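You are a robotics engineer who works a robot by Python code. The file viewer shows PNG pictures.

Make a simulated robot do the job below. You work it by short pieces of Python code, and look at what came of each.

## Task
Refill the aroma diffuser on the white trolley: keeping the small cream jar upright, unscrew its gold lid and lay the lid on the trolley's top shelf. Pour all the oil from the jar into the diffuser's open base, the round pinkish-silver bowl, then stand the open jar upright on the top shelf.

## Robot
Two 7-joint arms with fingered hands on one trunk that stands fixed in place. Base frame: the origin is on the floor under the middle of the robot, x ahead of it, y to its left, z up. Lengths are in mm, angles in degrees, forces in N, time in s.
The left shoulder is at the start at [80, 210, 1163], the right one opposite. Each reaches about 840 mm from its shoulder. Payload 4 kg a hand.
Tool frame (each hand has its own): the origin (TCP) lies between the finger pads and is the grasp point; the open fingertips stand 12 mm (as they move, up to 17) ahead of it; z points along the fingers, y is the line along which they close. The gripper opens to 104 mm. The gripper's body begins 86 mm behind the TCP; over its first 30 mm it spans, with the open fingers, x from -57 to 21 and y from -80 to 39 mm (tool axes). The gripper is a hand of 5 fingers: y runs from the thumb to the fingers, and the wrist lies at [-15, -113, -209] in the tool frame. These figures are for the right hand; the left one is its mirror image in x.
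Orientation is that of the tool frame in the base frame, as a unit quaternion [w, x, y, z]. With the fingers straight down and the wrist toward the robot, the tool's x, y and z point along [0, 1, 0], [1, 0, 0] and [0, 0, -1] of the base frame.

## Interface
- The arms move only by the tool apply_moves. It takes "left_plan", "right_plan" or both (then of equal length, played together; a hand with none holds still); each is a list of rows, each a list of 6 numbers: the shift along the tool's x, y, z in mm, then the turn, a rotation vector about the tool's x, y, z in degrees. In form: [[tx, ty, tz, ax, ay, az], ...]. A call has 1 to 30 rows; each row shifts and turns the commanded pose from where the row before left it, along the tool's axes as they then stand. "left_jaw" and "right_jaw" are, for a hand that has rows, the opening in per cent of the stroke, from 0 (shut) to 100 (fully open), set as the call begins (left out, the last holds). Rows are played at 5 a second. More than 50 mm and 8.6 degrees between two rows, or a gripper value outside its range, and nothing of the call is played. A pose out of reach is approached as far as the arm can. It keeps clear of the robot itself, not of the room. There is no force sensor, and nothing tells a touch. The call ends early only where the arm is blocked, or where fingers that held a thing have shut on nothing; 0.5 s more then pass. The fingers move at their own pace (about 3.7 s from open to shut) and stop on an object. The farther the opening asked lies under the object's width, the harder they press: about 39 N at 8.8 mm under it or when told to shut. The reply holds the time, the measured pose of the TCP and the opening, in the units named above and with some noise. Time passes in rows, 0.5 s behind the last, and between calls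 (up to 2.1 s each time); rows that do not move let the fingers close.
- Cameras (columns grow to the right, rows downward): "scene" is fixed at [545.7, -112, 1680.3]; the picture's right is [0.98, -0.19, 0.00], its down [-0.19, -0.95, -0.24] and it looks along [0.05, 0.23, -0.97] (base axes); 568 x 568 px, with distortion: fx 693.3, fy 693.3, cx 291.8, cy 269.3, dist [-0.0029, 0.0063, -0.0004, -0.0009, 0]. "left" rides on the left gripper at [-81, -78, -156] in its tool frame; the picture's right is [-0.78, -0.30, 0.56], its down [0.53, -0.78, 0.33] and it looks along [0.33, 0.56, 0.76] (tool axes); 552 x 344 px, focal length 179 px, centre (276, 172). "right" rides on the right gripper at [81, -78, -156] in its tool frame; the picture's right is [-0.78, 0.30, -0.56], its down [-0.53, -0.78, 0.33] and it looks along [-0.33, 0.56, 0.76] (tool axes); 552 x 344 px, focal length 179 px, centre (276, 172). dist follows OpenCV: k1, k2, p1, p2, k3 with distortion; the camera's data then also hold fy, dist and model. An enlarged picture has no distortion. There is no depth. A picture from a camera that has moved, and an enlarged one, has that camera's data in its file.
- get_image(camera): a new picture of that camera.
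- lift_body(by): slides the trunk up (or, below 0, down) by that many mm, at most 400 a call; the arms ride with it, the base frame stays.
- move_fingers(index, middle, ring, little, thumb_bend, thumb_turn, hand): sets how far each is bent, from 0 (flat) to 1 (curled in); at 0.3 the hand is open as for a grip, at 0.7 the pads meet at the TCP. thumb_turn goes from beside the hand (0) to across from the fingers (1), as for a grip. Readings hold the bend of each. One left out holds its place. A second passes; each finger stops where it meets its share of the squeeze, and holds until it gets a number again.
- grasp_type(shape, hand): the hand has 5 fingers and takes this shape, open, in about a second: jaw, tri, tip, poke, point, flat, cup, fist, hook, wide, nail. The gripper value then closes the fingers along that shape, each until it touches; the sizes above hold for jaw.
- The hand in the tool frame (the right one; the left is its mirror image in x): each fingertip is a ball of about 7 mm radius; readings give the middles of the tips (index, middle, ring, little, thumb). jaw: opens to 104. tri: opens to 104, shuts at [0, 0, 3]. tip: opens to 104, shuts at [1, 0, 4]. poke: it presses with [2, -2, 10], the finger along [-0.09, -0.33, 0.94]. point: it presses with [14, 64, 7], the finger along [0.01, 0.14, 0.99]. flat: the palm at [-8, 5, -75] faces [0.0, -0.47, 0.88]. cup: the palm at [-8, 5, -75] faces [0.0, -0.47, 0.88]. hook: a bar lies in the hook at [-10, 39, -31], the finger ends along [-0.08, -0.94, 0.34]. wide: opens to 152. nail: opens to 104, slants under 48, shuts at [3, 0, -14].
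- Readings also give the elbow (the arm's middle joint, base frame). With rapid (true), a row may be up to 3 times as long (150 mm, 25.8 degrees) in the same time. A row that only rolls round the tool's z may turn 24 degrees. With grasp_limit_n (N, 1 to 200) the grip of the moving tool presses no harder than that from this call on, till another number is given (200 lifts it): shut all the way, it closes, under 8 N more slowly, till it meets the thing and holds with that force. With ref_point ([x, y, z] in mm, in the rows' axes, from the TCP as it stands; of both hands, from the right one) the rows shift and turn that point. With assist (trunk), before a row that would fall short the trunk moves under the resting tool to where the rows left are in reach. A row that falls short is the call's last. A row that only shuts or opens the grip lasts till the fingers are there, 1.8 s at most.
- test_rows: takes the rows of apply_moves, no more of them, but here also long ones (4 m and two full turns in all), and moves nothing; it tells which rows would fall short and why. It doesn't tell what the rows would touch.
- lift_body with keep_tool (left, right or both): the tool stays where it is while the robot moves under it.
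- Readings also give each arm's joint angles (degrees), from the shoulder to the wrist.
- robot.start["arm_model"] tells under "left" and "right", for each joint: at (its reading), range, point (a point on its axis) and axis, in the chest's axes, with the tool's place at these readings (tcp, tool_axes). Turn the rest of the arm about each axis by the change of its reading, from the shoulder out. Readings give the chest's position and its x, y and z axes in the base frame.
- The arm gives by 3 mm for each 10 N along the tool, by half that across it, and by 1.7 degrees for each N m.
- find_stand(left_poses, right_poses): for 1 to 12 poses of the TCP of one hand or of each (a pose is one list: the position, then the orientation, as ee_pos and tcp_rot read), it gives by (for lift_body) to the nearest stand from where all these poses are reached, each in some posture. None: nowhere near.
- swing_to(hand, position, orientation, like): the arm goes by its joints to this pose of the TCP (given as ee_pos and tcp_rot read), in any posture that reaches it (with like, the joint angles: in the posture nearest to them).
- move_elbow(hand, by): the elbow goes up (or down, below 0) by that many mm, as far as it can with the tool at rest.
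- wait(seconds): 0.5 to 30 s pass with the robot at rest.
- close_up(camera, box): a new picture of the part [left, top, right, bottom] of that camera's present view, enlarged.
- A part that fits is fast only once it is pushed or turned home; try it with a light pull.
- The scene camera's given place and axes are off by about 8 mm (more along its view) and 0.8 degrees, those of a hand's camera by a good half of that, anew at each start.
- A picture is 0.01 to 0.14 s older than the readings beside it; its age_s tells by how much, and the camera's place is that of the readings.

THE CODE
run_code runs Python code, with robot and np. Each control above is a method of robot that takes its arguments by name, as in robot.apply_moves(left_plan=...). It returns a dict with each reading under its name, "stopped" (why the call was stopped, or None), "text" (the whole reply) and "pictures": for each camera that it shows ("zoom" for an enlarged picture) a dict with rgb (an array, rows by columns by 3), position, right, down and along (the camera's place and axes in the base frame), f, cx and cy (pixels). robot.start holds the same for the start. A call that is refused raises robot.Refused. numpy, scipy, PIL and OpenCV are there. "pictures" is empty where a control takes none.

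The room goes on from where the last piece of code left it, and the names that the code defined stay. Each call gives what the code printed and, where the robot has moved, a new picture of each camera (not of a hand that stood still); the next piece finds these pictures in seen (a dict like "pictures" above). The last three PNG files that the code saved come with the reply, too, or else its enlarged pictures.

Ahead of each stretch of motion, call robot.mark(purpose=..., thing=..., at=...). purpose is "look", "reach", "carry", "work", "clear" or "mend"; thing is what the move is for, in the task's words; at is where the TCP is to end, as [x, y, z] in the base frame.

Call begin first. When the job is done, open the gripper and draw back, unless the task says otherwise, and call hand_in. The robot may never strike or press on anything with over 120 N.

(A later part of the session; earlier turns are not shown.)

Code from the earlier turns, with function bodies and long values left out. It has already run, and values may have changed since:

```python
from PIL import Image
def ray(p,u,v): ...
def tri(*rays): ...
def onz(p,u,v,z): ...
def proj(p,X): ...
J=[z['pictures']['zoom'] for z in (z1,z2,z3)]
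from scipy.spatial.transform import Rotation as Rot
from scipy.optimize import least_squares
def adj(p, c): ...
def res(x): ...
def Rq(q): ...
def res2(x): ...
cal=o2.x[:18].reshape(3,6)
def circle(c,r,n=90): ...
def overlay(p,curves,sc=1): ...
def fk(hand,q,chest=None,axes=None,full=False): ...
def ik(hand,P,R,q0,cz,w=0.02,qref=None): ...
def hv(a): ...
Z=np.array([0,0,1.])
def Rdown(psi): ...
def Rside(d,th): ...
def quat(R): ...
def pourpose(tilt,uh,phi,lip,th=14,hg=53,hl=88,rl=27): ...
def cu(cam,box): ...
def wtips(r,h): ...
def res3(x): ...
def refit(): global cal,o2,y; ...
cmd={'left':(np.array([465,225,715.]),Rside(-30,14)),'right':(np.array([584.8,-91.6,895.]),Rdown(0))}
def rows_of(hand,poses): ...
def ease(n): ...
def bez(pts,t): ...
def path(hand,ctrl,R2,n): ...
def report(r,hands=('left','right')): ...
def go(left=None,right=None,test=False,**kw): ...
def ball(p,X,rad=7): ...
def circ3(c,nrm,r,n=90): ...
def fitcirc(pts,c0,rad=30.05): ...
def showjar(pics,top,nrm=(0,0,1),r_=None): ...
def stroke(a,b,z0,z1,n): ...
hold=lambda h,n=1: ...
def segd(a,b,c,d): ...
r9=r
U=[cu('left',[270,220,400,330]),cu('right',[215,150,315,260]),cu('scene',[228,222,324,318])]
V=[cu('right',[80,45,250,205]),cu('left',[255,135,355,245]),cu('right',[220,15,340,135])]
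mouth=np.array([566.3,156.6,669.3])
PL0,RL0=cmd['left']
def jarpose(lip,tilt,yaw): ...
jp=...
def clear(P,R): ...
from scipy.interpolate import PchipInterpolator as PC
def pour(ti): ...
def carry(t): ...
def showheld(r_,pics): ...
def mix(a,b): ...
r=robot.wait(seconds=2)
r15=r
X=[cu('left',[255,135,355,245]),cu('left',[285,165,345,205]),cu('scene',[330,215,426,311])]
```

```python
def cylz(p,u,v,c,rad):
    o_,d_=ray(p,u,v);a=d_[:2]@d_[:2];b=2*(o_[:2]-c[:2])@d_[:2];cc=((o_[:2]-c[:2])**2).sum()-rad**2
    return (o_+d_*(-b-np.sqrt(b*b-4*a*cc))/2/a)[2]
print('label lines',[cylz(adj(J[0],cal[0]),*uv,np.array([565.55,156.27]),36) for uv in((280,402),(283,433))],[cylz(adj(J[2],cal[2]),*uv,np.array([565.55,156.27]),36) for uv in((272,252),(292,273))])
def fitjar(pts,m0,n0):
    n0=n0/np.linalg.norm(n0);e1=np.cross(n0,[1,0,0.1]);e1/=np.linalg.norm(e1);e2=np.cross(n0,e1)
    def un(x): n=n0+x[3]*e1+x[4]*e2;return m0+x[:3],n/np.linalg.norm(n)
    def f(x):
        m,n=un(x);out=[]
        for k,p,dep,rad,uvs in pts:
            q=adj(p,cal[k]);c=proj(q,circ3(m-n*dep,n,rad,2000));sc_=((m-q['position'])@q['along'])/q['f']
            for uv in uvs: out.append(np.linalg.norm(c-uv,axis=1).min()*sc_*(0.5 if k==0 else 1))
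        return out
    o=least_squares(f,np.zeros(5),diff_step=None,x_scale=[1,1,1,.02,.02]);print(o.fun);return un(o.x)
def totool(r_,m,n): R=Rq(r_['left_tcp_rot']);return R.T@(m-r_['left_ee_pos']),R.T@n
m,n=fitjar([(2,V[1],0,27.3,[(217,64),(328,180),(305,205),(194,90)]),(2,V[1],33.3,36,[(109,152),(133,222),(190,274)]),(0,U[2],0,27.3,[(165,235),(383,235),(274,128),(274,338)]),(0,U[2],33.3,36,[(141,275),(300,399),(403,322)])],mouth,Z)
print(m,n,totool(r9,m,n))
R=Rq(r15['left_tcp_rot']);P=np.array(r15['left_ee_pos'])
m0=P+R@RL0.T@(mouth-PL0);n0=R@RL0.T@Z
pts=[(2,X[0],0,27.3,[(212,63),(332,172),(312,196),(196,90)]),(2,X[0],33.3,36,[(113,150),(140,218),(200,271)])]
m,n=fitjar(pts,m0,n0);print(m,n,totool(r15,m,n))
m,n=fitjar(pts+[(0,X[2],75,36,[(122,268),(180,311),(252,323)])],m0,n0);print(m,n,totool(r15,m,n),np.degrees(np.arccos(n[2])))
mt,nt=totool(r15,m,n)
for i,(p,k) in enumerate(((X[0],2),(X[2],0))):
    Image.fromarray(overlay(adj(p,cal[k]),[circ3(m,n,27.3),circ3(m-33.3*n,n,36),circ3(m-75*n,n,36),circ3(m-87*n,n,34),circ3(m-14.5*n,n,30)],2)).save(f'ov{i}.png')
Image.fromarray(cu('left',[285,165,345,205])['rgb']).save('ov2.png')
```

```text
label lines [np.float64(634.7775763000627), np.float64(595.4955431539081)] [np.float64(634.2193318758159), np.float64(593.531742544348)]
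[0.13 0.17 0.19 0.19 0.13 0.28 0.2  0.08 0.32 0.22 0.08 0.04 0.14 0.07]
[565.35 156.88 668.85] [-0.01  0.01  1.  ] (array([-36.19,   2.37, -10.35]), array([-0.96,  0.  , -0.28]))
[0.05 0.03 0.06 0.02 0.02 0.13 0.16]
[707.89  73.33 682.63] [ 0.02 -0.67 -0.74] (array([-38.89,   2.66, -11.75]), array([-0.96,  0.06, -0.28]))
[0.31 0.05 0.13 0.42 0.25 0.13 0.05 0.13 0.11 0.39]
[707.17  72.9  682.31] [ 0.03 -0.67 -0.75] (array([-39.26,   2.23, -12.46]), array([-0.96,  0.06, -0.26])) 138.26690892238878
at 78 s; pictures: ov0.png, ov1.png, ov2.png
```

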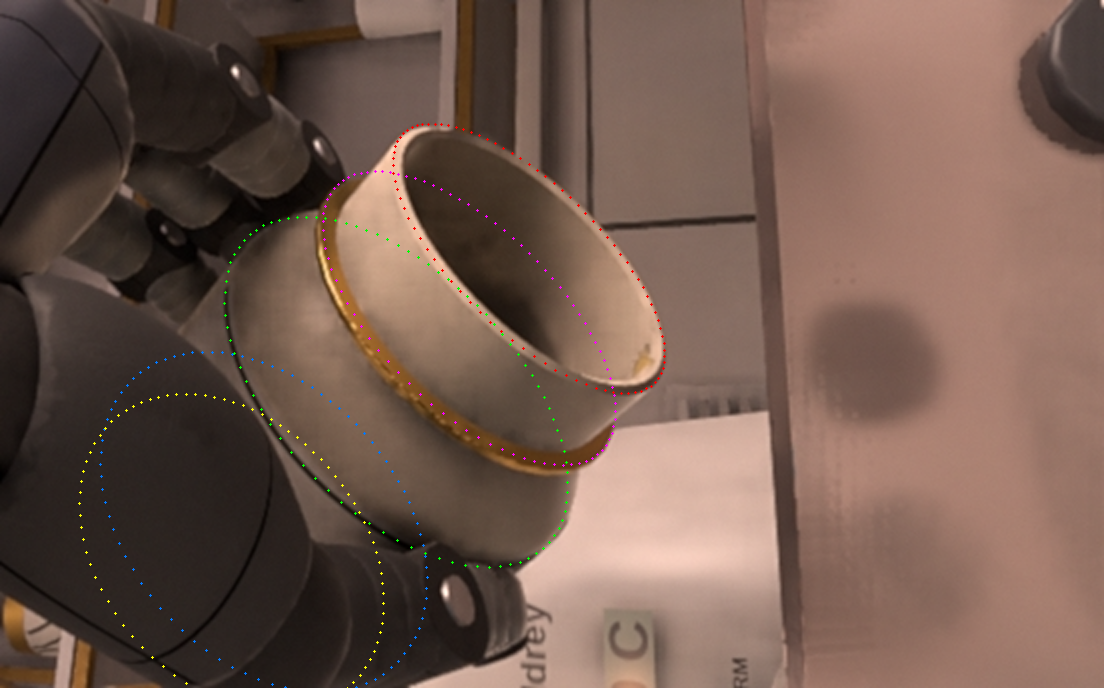

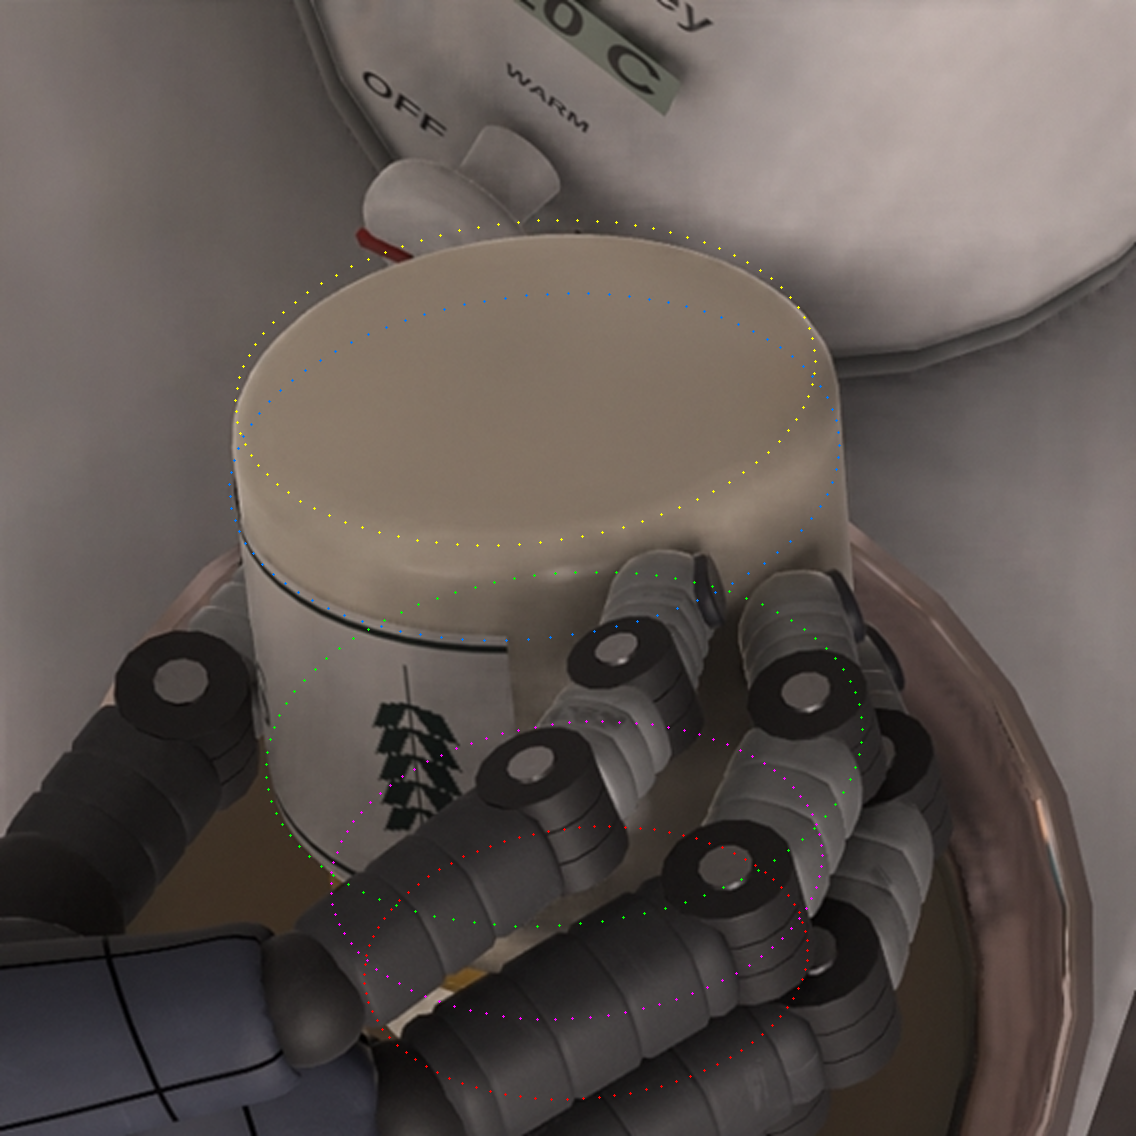

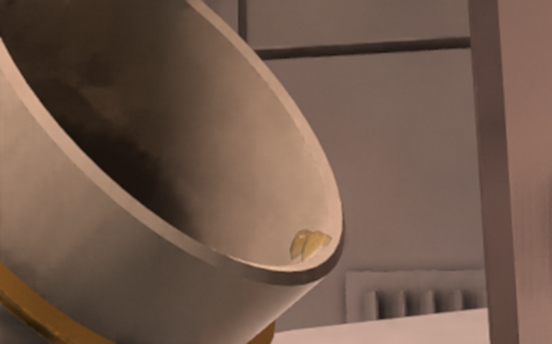

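```python
def align(R,nt):
    v=R@nt;ax=np.cross(v,Z);return Rot.from_rotvec(ax/np.linalg.norm(ax)*np.arcsin(np.linalg.norm(ax))).as_matrix()@R
mt=np.array([-39.0,2.4,-12.0]);nt=np.array([-0.96,0.06,-0.27]);nt/=np.linalg.norm(nt)
Rf=align(RL0,nt);Pf=np.array([567,152,668.85])-Rf@mt;print(Pf)
jp_t=(jp+[0.7,-4.6,0]-Pf)@Rf
dense=[]
for ti in np.linspace(140,60,81): P,R=pour(ti);dense.append((P+Z*12*(140-ti)/80,R))
dR=Rot.from_matrix(RL0.T@Rf).as_rotvec()
for t in np.linspace(1,0,201)[1:]:
    P,R=carry(t)[0];w=min(1,(1-t)/0.8)
    dense.append((P+Z*12*(1-w)+(Pf+Z*7-PL0)*w,R@Rot.from_rotvec(dR*w).as_matrix()))
cost=np.r_[0,np.cumsum([np.hypot(np.linalg.norm(b[0]-a[0])/17,np.degrees(Rot.from_matrix(a[1].T@b[1]).magnitude())/8) for a,b in zip(dense[:-1],dense[1:])])]
sp=np.r_[0.3,0.6,0.85,np.ones(23),0.85,0.65,0.45,0.2];cs=np.cumsum(sp)/sp.sum()*cost[-1]
pb=[dense[int(np.argmin(np.abs(cost-c_)))] for c_ in cs]
cl=np.array([clear(*p) for p in pb]).T;print(cl)
rw=np.array(rows_of('left',pb));mx=np.linalg.norm(rw[:,3:],axis=1).max();print(mx,np.linalg.norm(rw[:,:3],axis=1).max())
if mx<8.6 and cl[0].min()>10 and cl[1].min()>15 and cl[2].min()>20:
    robot.mark(purpose='carry',thing='small cream jar',at=Pf.round().tolist())
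    r=go(left=pb);r16=r
    X=[cu('left',[255,135,355,245]),cu('right',[85,55,185,145]),cu('scene',[228,222,324,318])]
```

```text
[567.89 151.55 627.99]
[[ 44  42  40  37  34  31  29  27  25  23  22  21  22  23  26  28  31  35  38  41  44  45  46  48  51  54  56  56  57  56]
 [ 49  45  40  36  33  31  30  31  31  32  32  34  36  40  46  52  58  65  74  81  89  95 101 104 106 108 110 110 111 110]
 [ 25  26  28  31  31  36  41  44  49  56  62  69  78  90 101 112 115 111 107 102  97  90  80  70  58  50  44  41  41  41]
 [ 39  48  61  77  88  91  90  90  86  83  82  82  84  86  88  91  94  97  99  99  98  94  85  72  57  42  28  17  10   7]]
8.202903097397087 16.716683089936115
["left joints allow a turn about the tool's z of: [270.0, 0.0]"]
t 84.4 stopped None chest [3.6, -0.5, 1077.5]
left pos [567.3, 151.8, 635.7] err [-0.59  0.25  0.71] roterr [ 0.04  0.12 -0.2 ] open 48.4 jaw
   tips [[-5.4, 38.4, 3.5], [11.1, 38.4, 3.3], [28.8, 36.7, -0.3], [43.8, 28.5, -11.5], [-3.7, -39.1, 3.5]] bend [0.46, 0.46, 0.47, 0.56, 0.55, 0.98]
   q [-4.5, -1.2, -7.8, 67.0, 58.3, 24.0, 25.4] elbow [55.0, 214.1, 774.8]
right pos [645.8, -107.4, 827.8] err [ 0.8  2.6 -2.2] roterr [-0.19  0.45 -0.18] open 80.6 tri
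   tips [[9.1, 46.2, 3.7], [-8.4, 46.4, 3.8], [-24.7, -7.1, -57.0], [-36.6, -8.2, -62.3], [0.2, -47.9, 3.1]] bend [0.39, 0.39, 0.95, 0.96, 0.39, 0.99]
   q [10.0, 56.9, -22.6, 61.4, 40.0, -83.0, -30.0] elbow [314.6, -262.6, 894.6]
at 84 s; pictures: scene, left, 118_zoom.png, 119_zoom.png, 120_zoom.png
```

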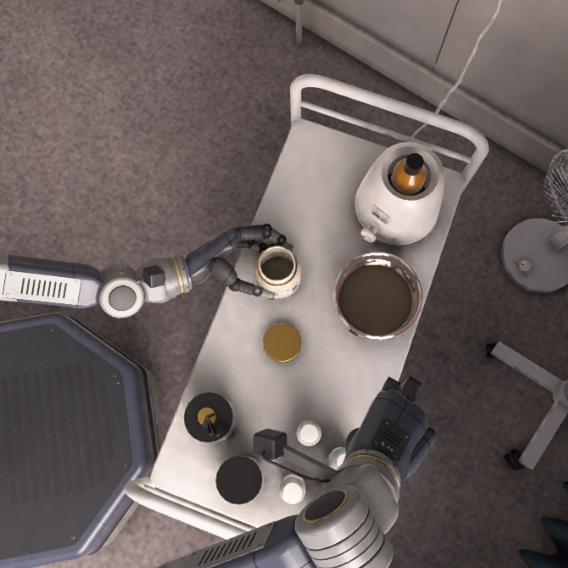

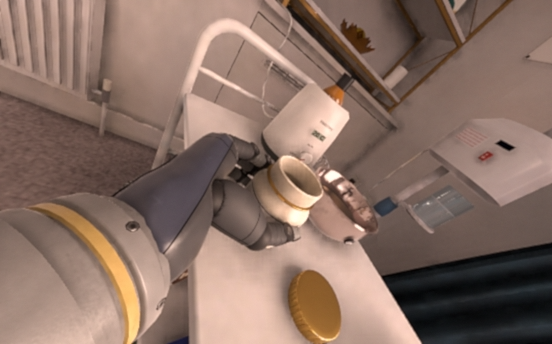

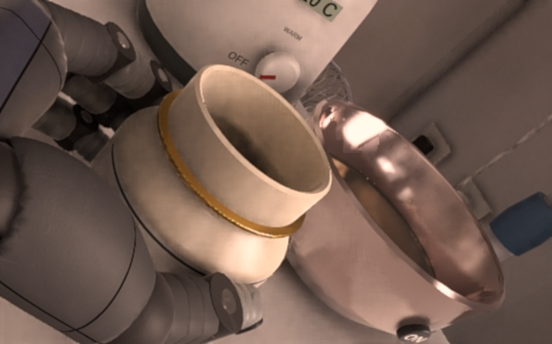

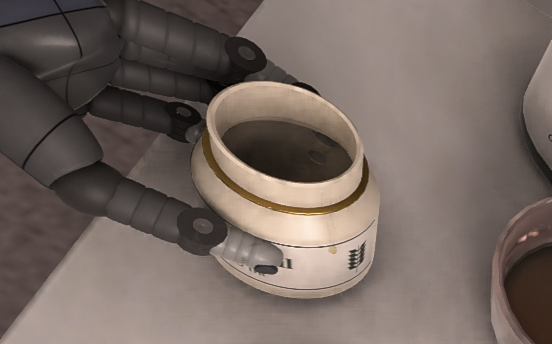

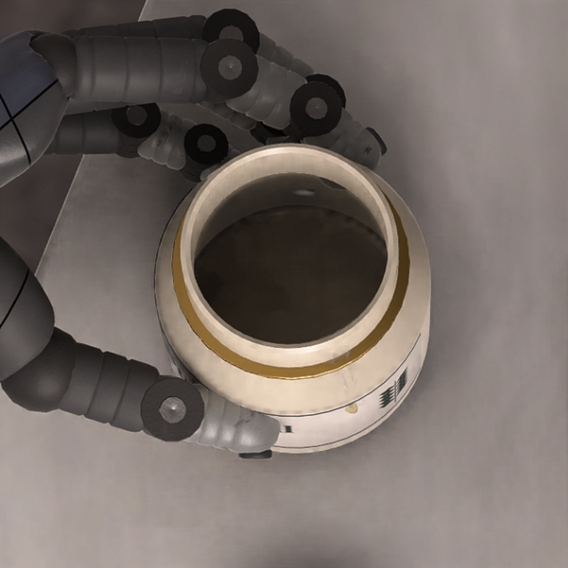

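```python
br=lambda p:(255*np.clip(p['rgb']/255.*2.5,0,1)**0.8).astype(np.uint8)
Image.fromarray(np.hstack([br(U[2]),br(cu('scene',[228,222,324,318]))])).save('cmp.png')
m,n=fitjar([(2,X[0],0,27.3,[(212,64),(331,172),(312,196),(196,90)]),(2,X[0],33.3,36,[(113,150),(140,218),(200,271)]),(0,X[2],0,27.3,[(180,250),(399,250),(290,144),(290,355)]),(0,X[2],33.3,36,[(155,290),(315,414),(418,337)])],mouth,Z);print(m,n,np.degrees(np.arccos(n[2])))
```

```text
[0.16 0.08 0.19 0.04 0.13 0.11 0.08 0.19 0.14 0.17 0.44 0.12 0.14 0.05]
[568.77 151.1  674.75] [0.01 0.01 1.  ] 0.8873789498931426
at 84 s; pictures: cmp.png
```

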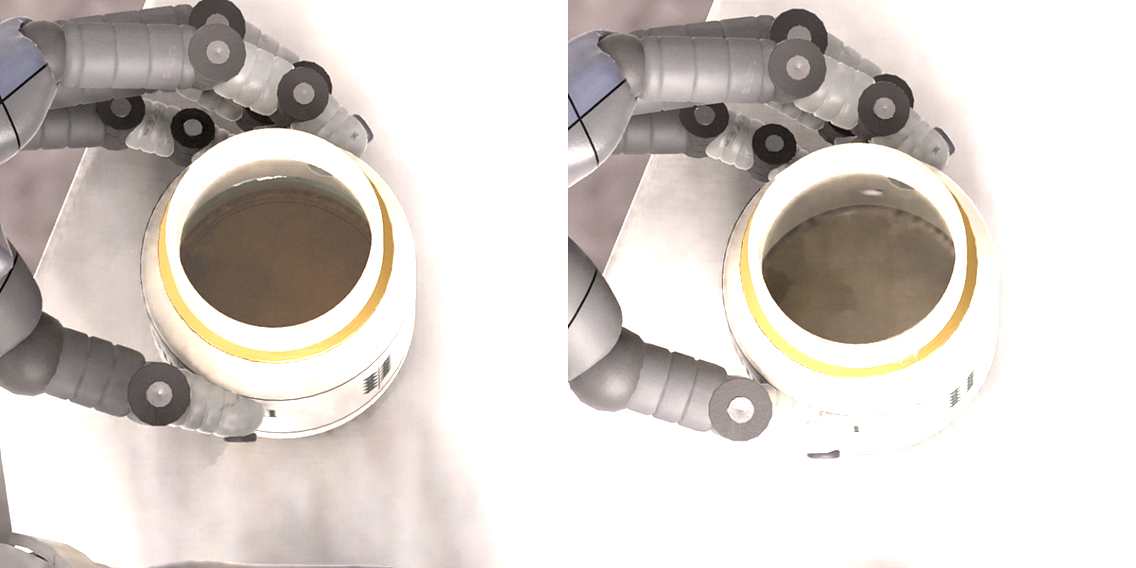

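```python
P,R=cmd['left']
r=go(left=path('left',[P-Z*6.5],R,3))
P,R=cmd['left']
robot.mark(purpose='clear',thing='small cream jar',at=[455,218,710])
r=go(left=[(P,R)]+path('left',[P-R[:,2]*80,[455,218,710]],R,10),left_jaw=100)
X=[cu('scene',[130,120,490,560]),cu('right',[85,20,285,200]),cu('scene',[240,215,440,375])]
```

```text
["left joints allow a turn about the tool's z of: [280.0, 0.0]"]
t 85.4 stopped None chest [3.1, -0.9, 1077.6]
left pos [566.4, 152.0, 628.5] err [-1.49  0.45  0.01] roterr [ 0.12 -0.01  0.04] open 48.4 jaw
   tips [[-5.4, 38.4, 3.5], [11.1, 38.4, 3.3], [28.8, 36.7, -0.3], [43.8, 28.5, -11.5], [-3.7, -39.1, 3.5]] bend [0.46, 0.46, 0.47, 0.56, 0.55, 0.98]
   q [-4.7, -0.7, -7.8, 65.1, 56.2, 25.4, 28.0] elbow [57.5, 214.1, 779.4]
right pos [645.5, -107.7, 827.9] err [ 0.5  2.3 -2.1] roterr [-0.12  0.3  -0.18] open 80.6 tri
   tips [[9.1, 46.2, 3.7], [-8.4, 46.4, 3.8], [-24.7, -7.1, -57.0], [-36.6, -8.2, -62.3], [0.2, -47.9, 3.1]] bend [0.39, 0.39, 0.95, 0.96, 0.39, 0.99]
   q [10.0, 56.9, -22.6, 61.4, 40.0, -83.0, -30.0] elbow [314.6, -262.6, 894.6]
["left joints allow a turn about the tool's z of: [280.0, 0.0]"]
t 89.6 stopped None chest [2.8, 0.5, 1075.7]
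left pos [453.4, 219.2, 708.5] err [-1.6  1.2 -1.5] roterr [0.09 0.16 0.14] open 97.4 jaw
   tips [[-5.5, 58.6, 3.2], [11.7, 58.9, 3.5], [27.5, 59.1, 0.0], [42.8, 55.8, -17.8], [0.1, -59.1, 1.5]] bend [0.3, 0.3, 0.31, 0.32, 0.35, 0.97]
   q [-3.4, -27.3, 4.0, 99.3, 48.5, 10.9, 33.0] elbow [-75.5, 218.9, 819.2]
right pos [645.8, -107.3, 827.9] err [ 0.8  2.7 -2.1] roterr [-0.19  0.45 -0.18] open 80.6 tri
   tips [[9.1, 46.2, 3.7], [-8.4, 46.4, 3.8], [-24.7, -7.1, -57.0], [-36.6, -8.2, -62.3], [0.2, -47.9, 3.1]] bend [0.39, 0.39, 0.95, 0.96, 0.39, 0.99]
   q [9.9, 57.0, -22.6, 61.2, 40.0, -82.9, -30.0] elbow [316.7, -259.2, 899.9]
at 90 s; pictures: scene, left, 125_zoom.png, 126_zoom.png, 127_zoom.png
```

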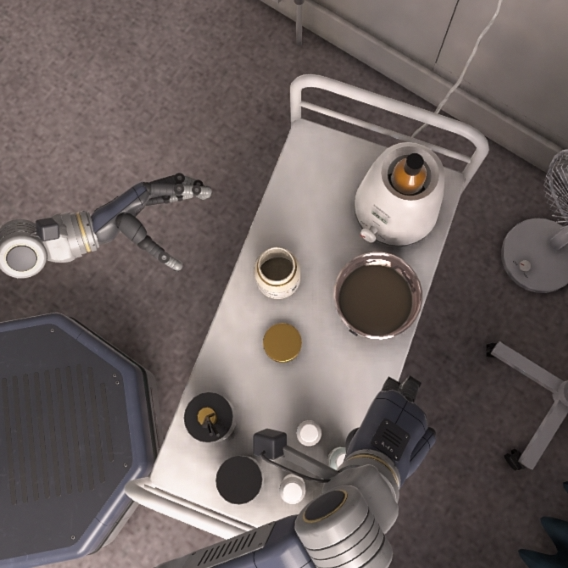

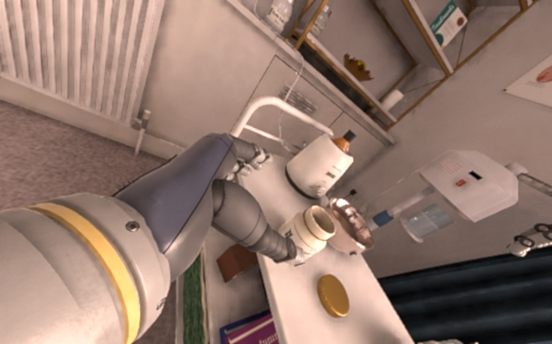

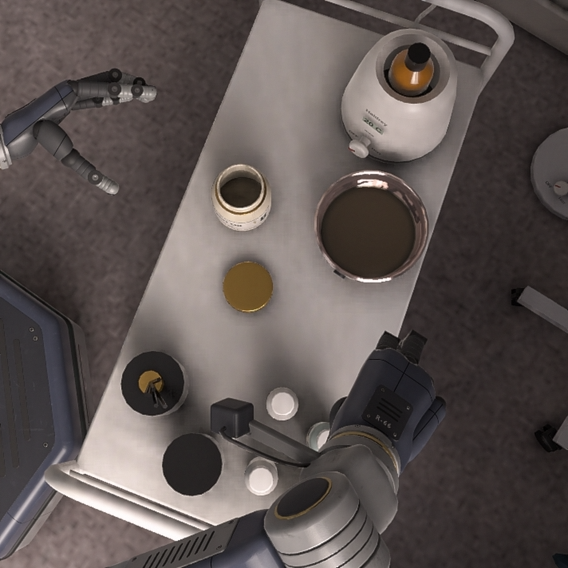

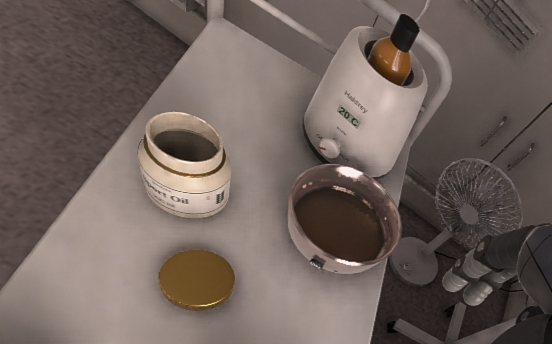

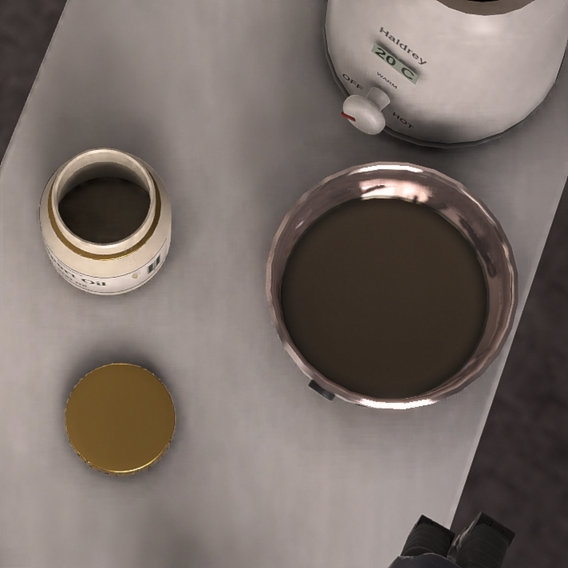

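Request:
hand_in()

```text
Handed in.
```

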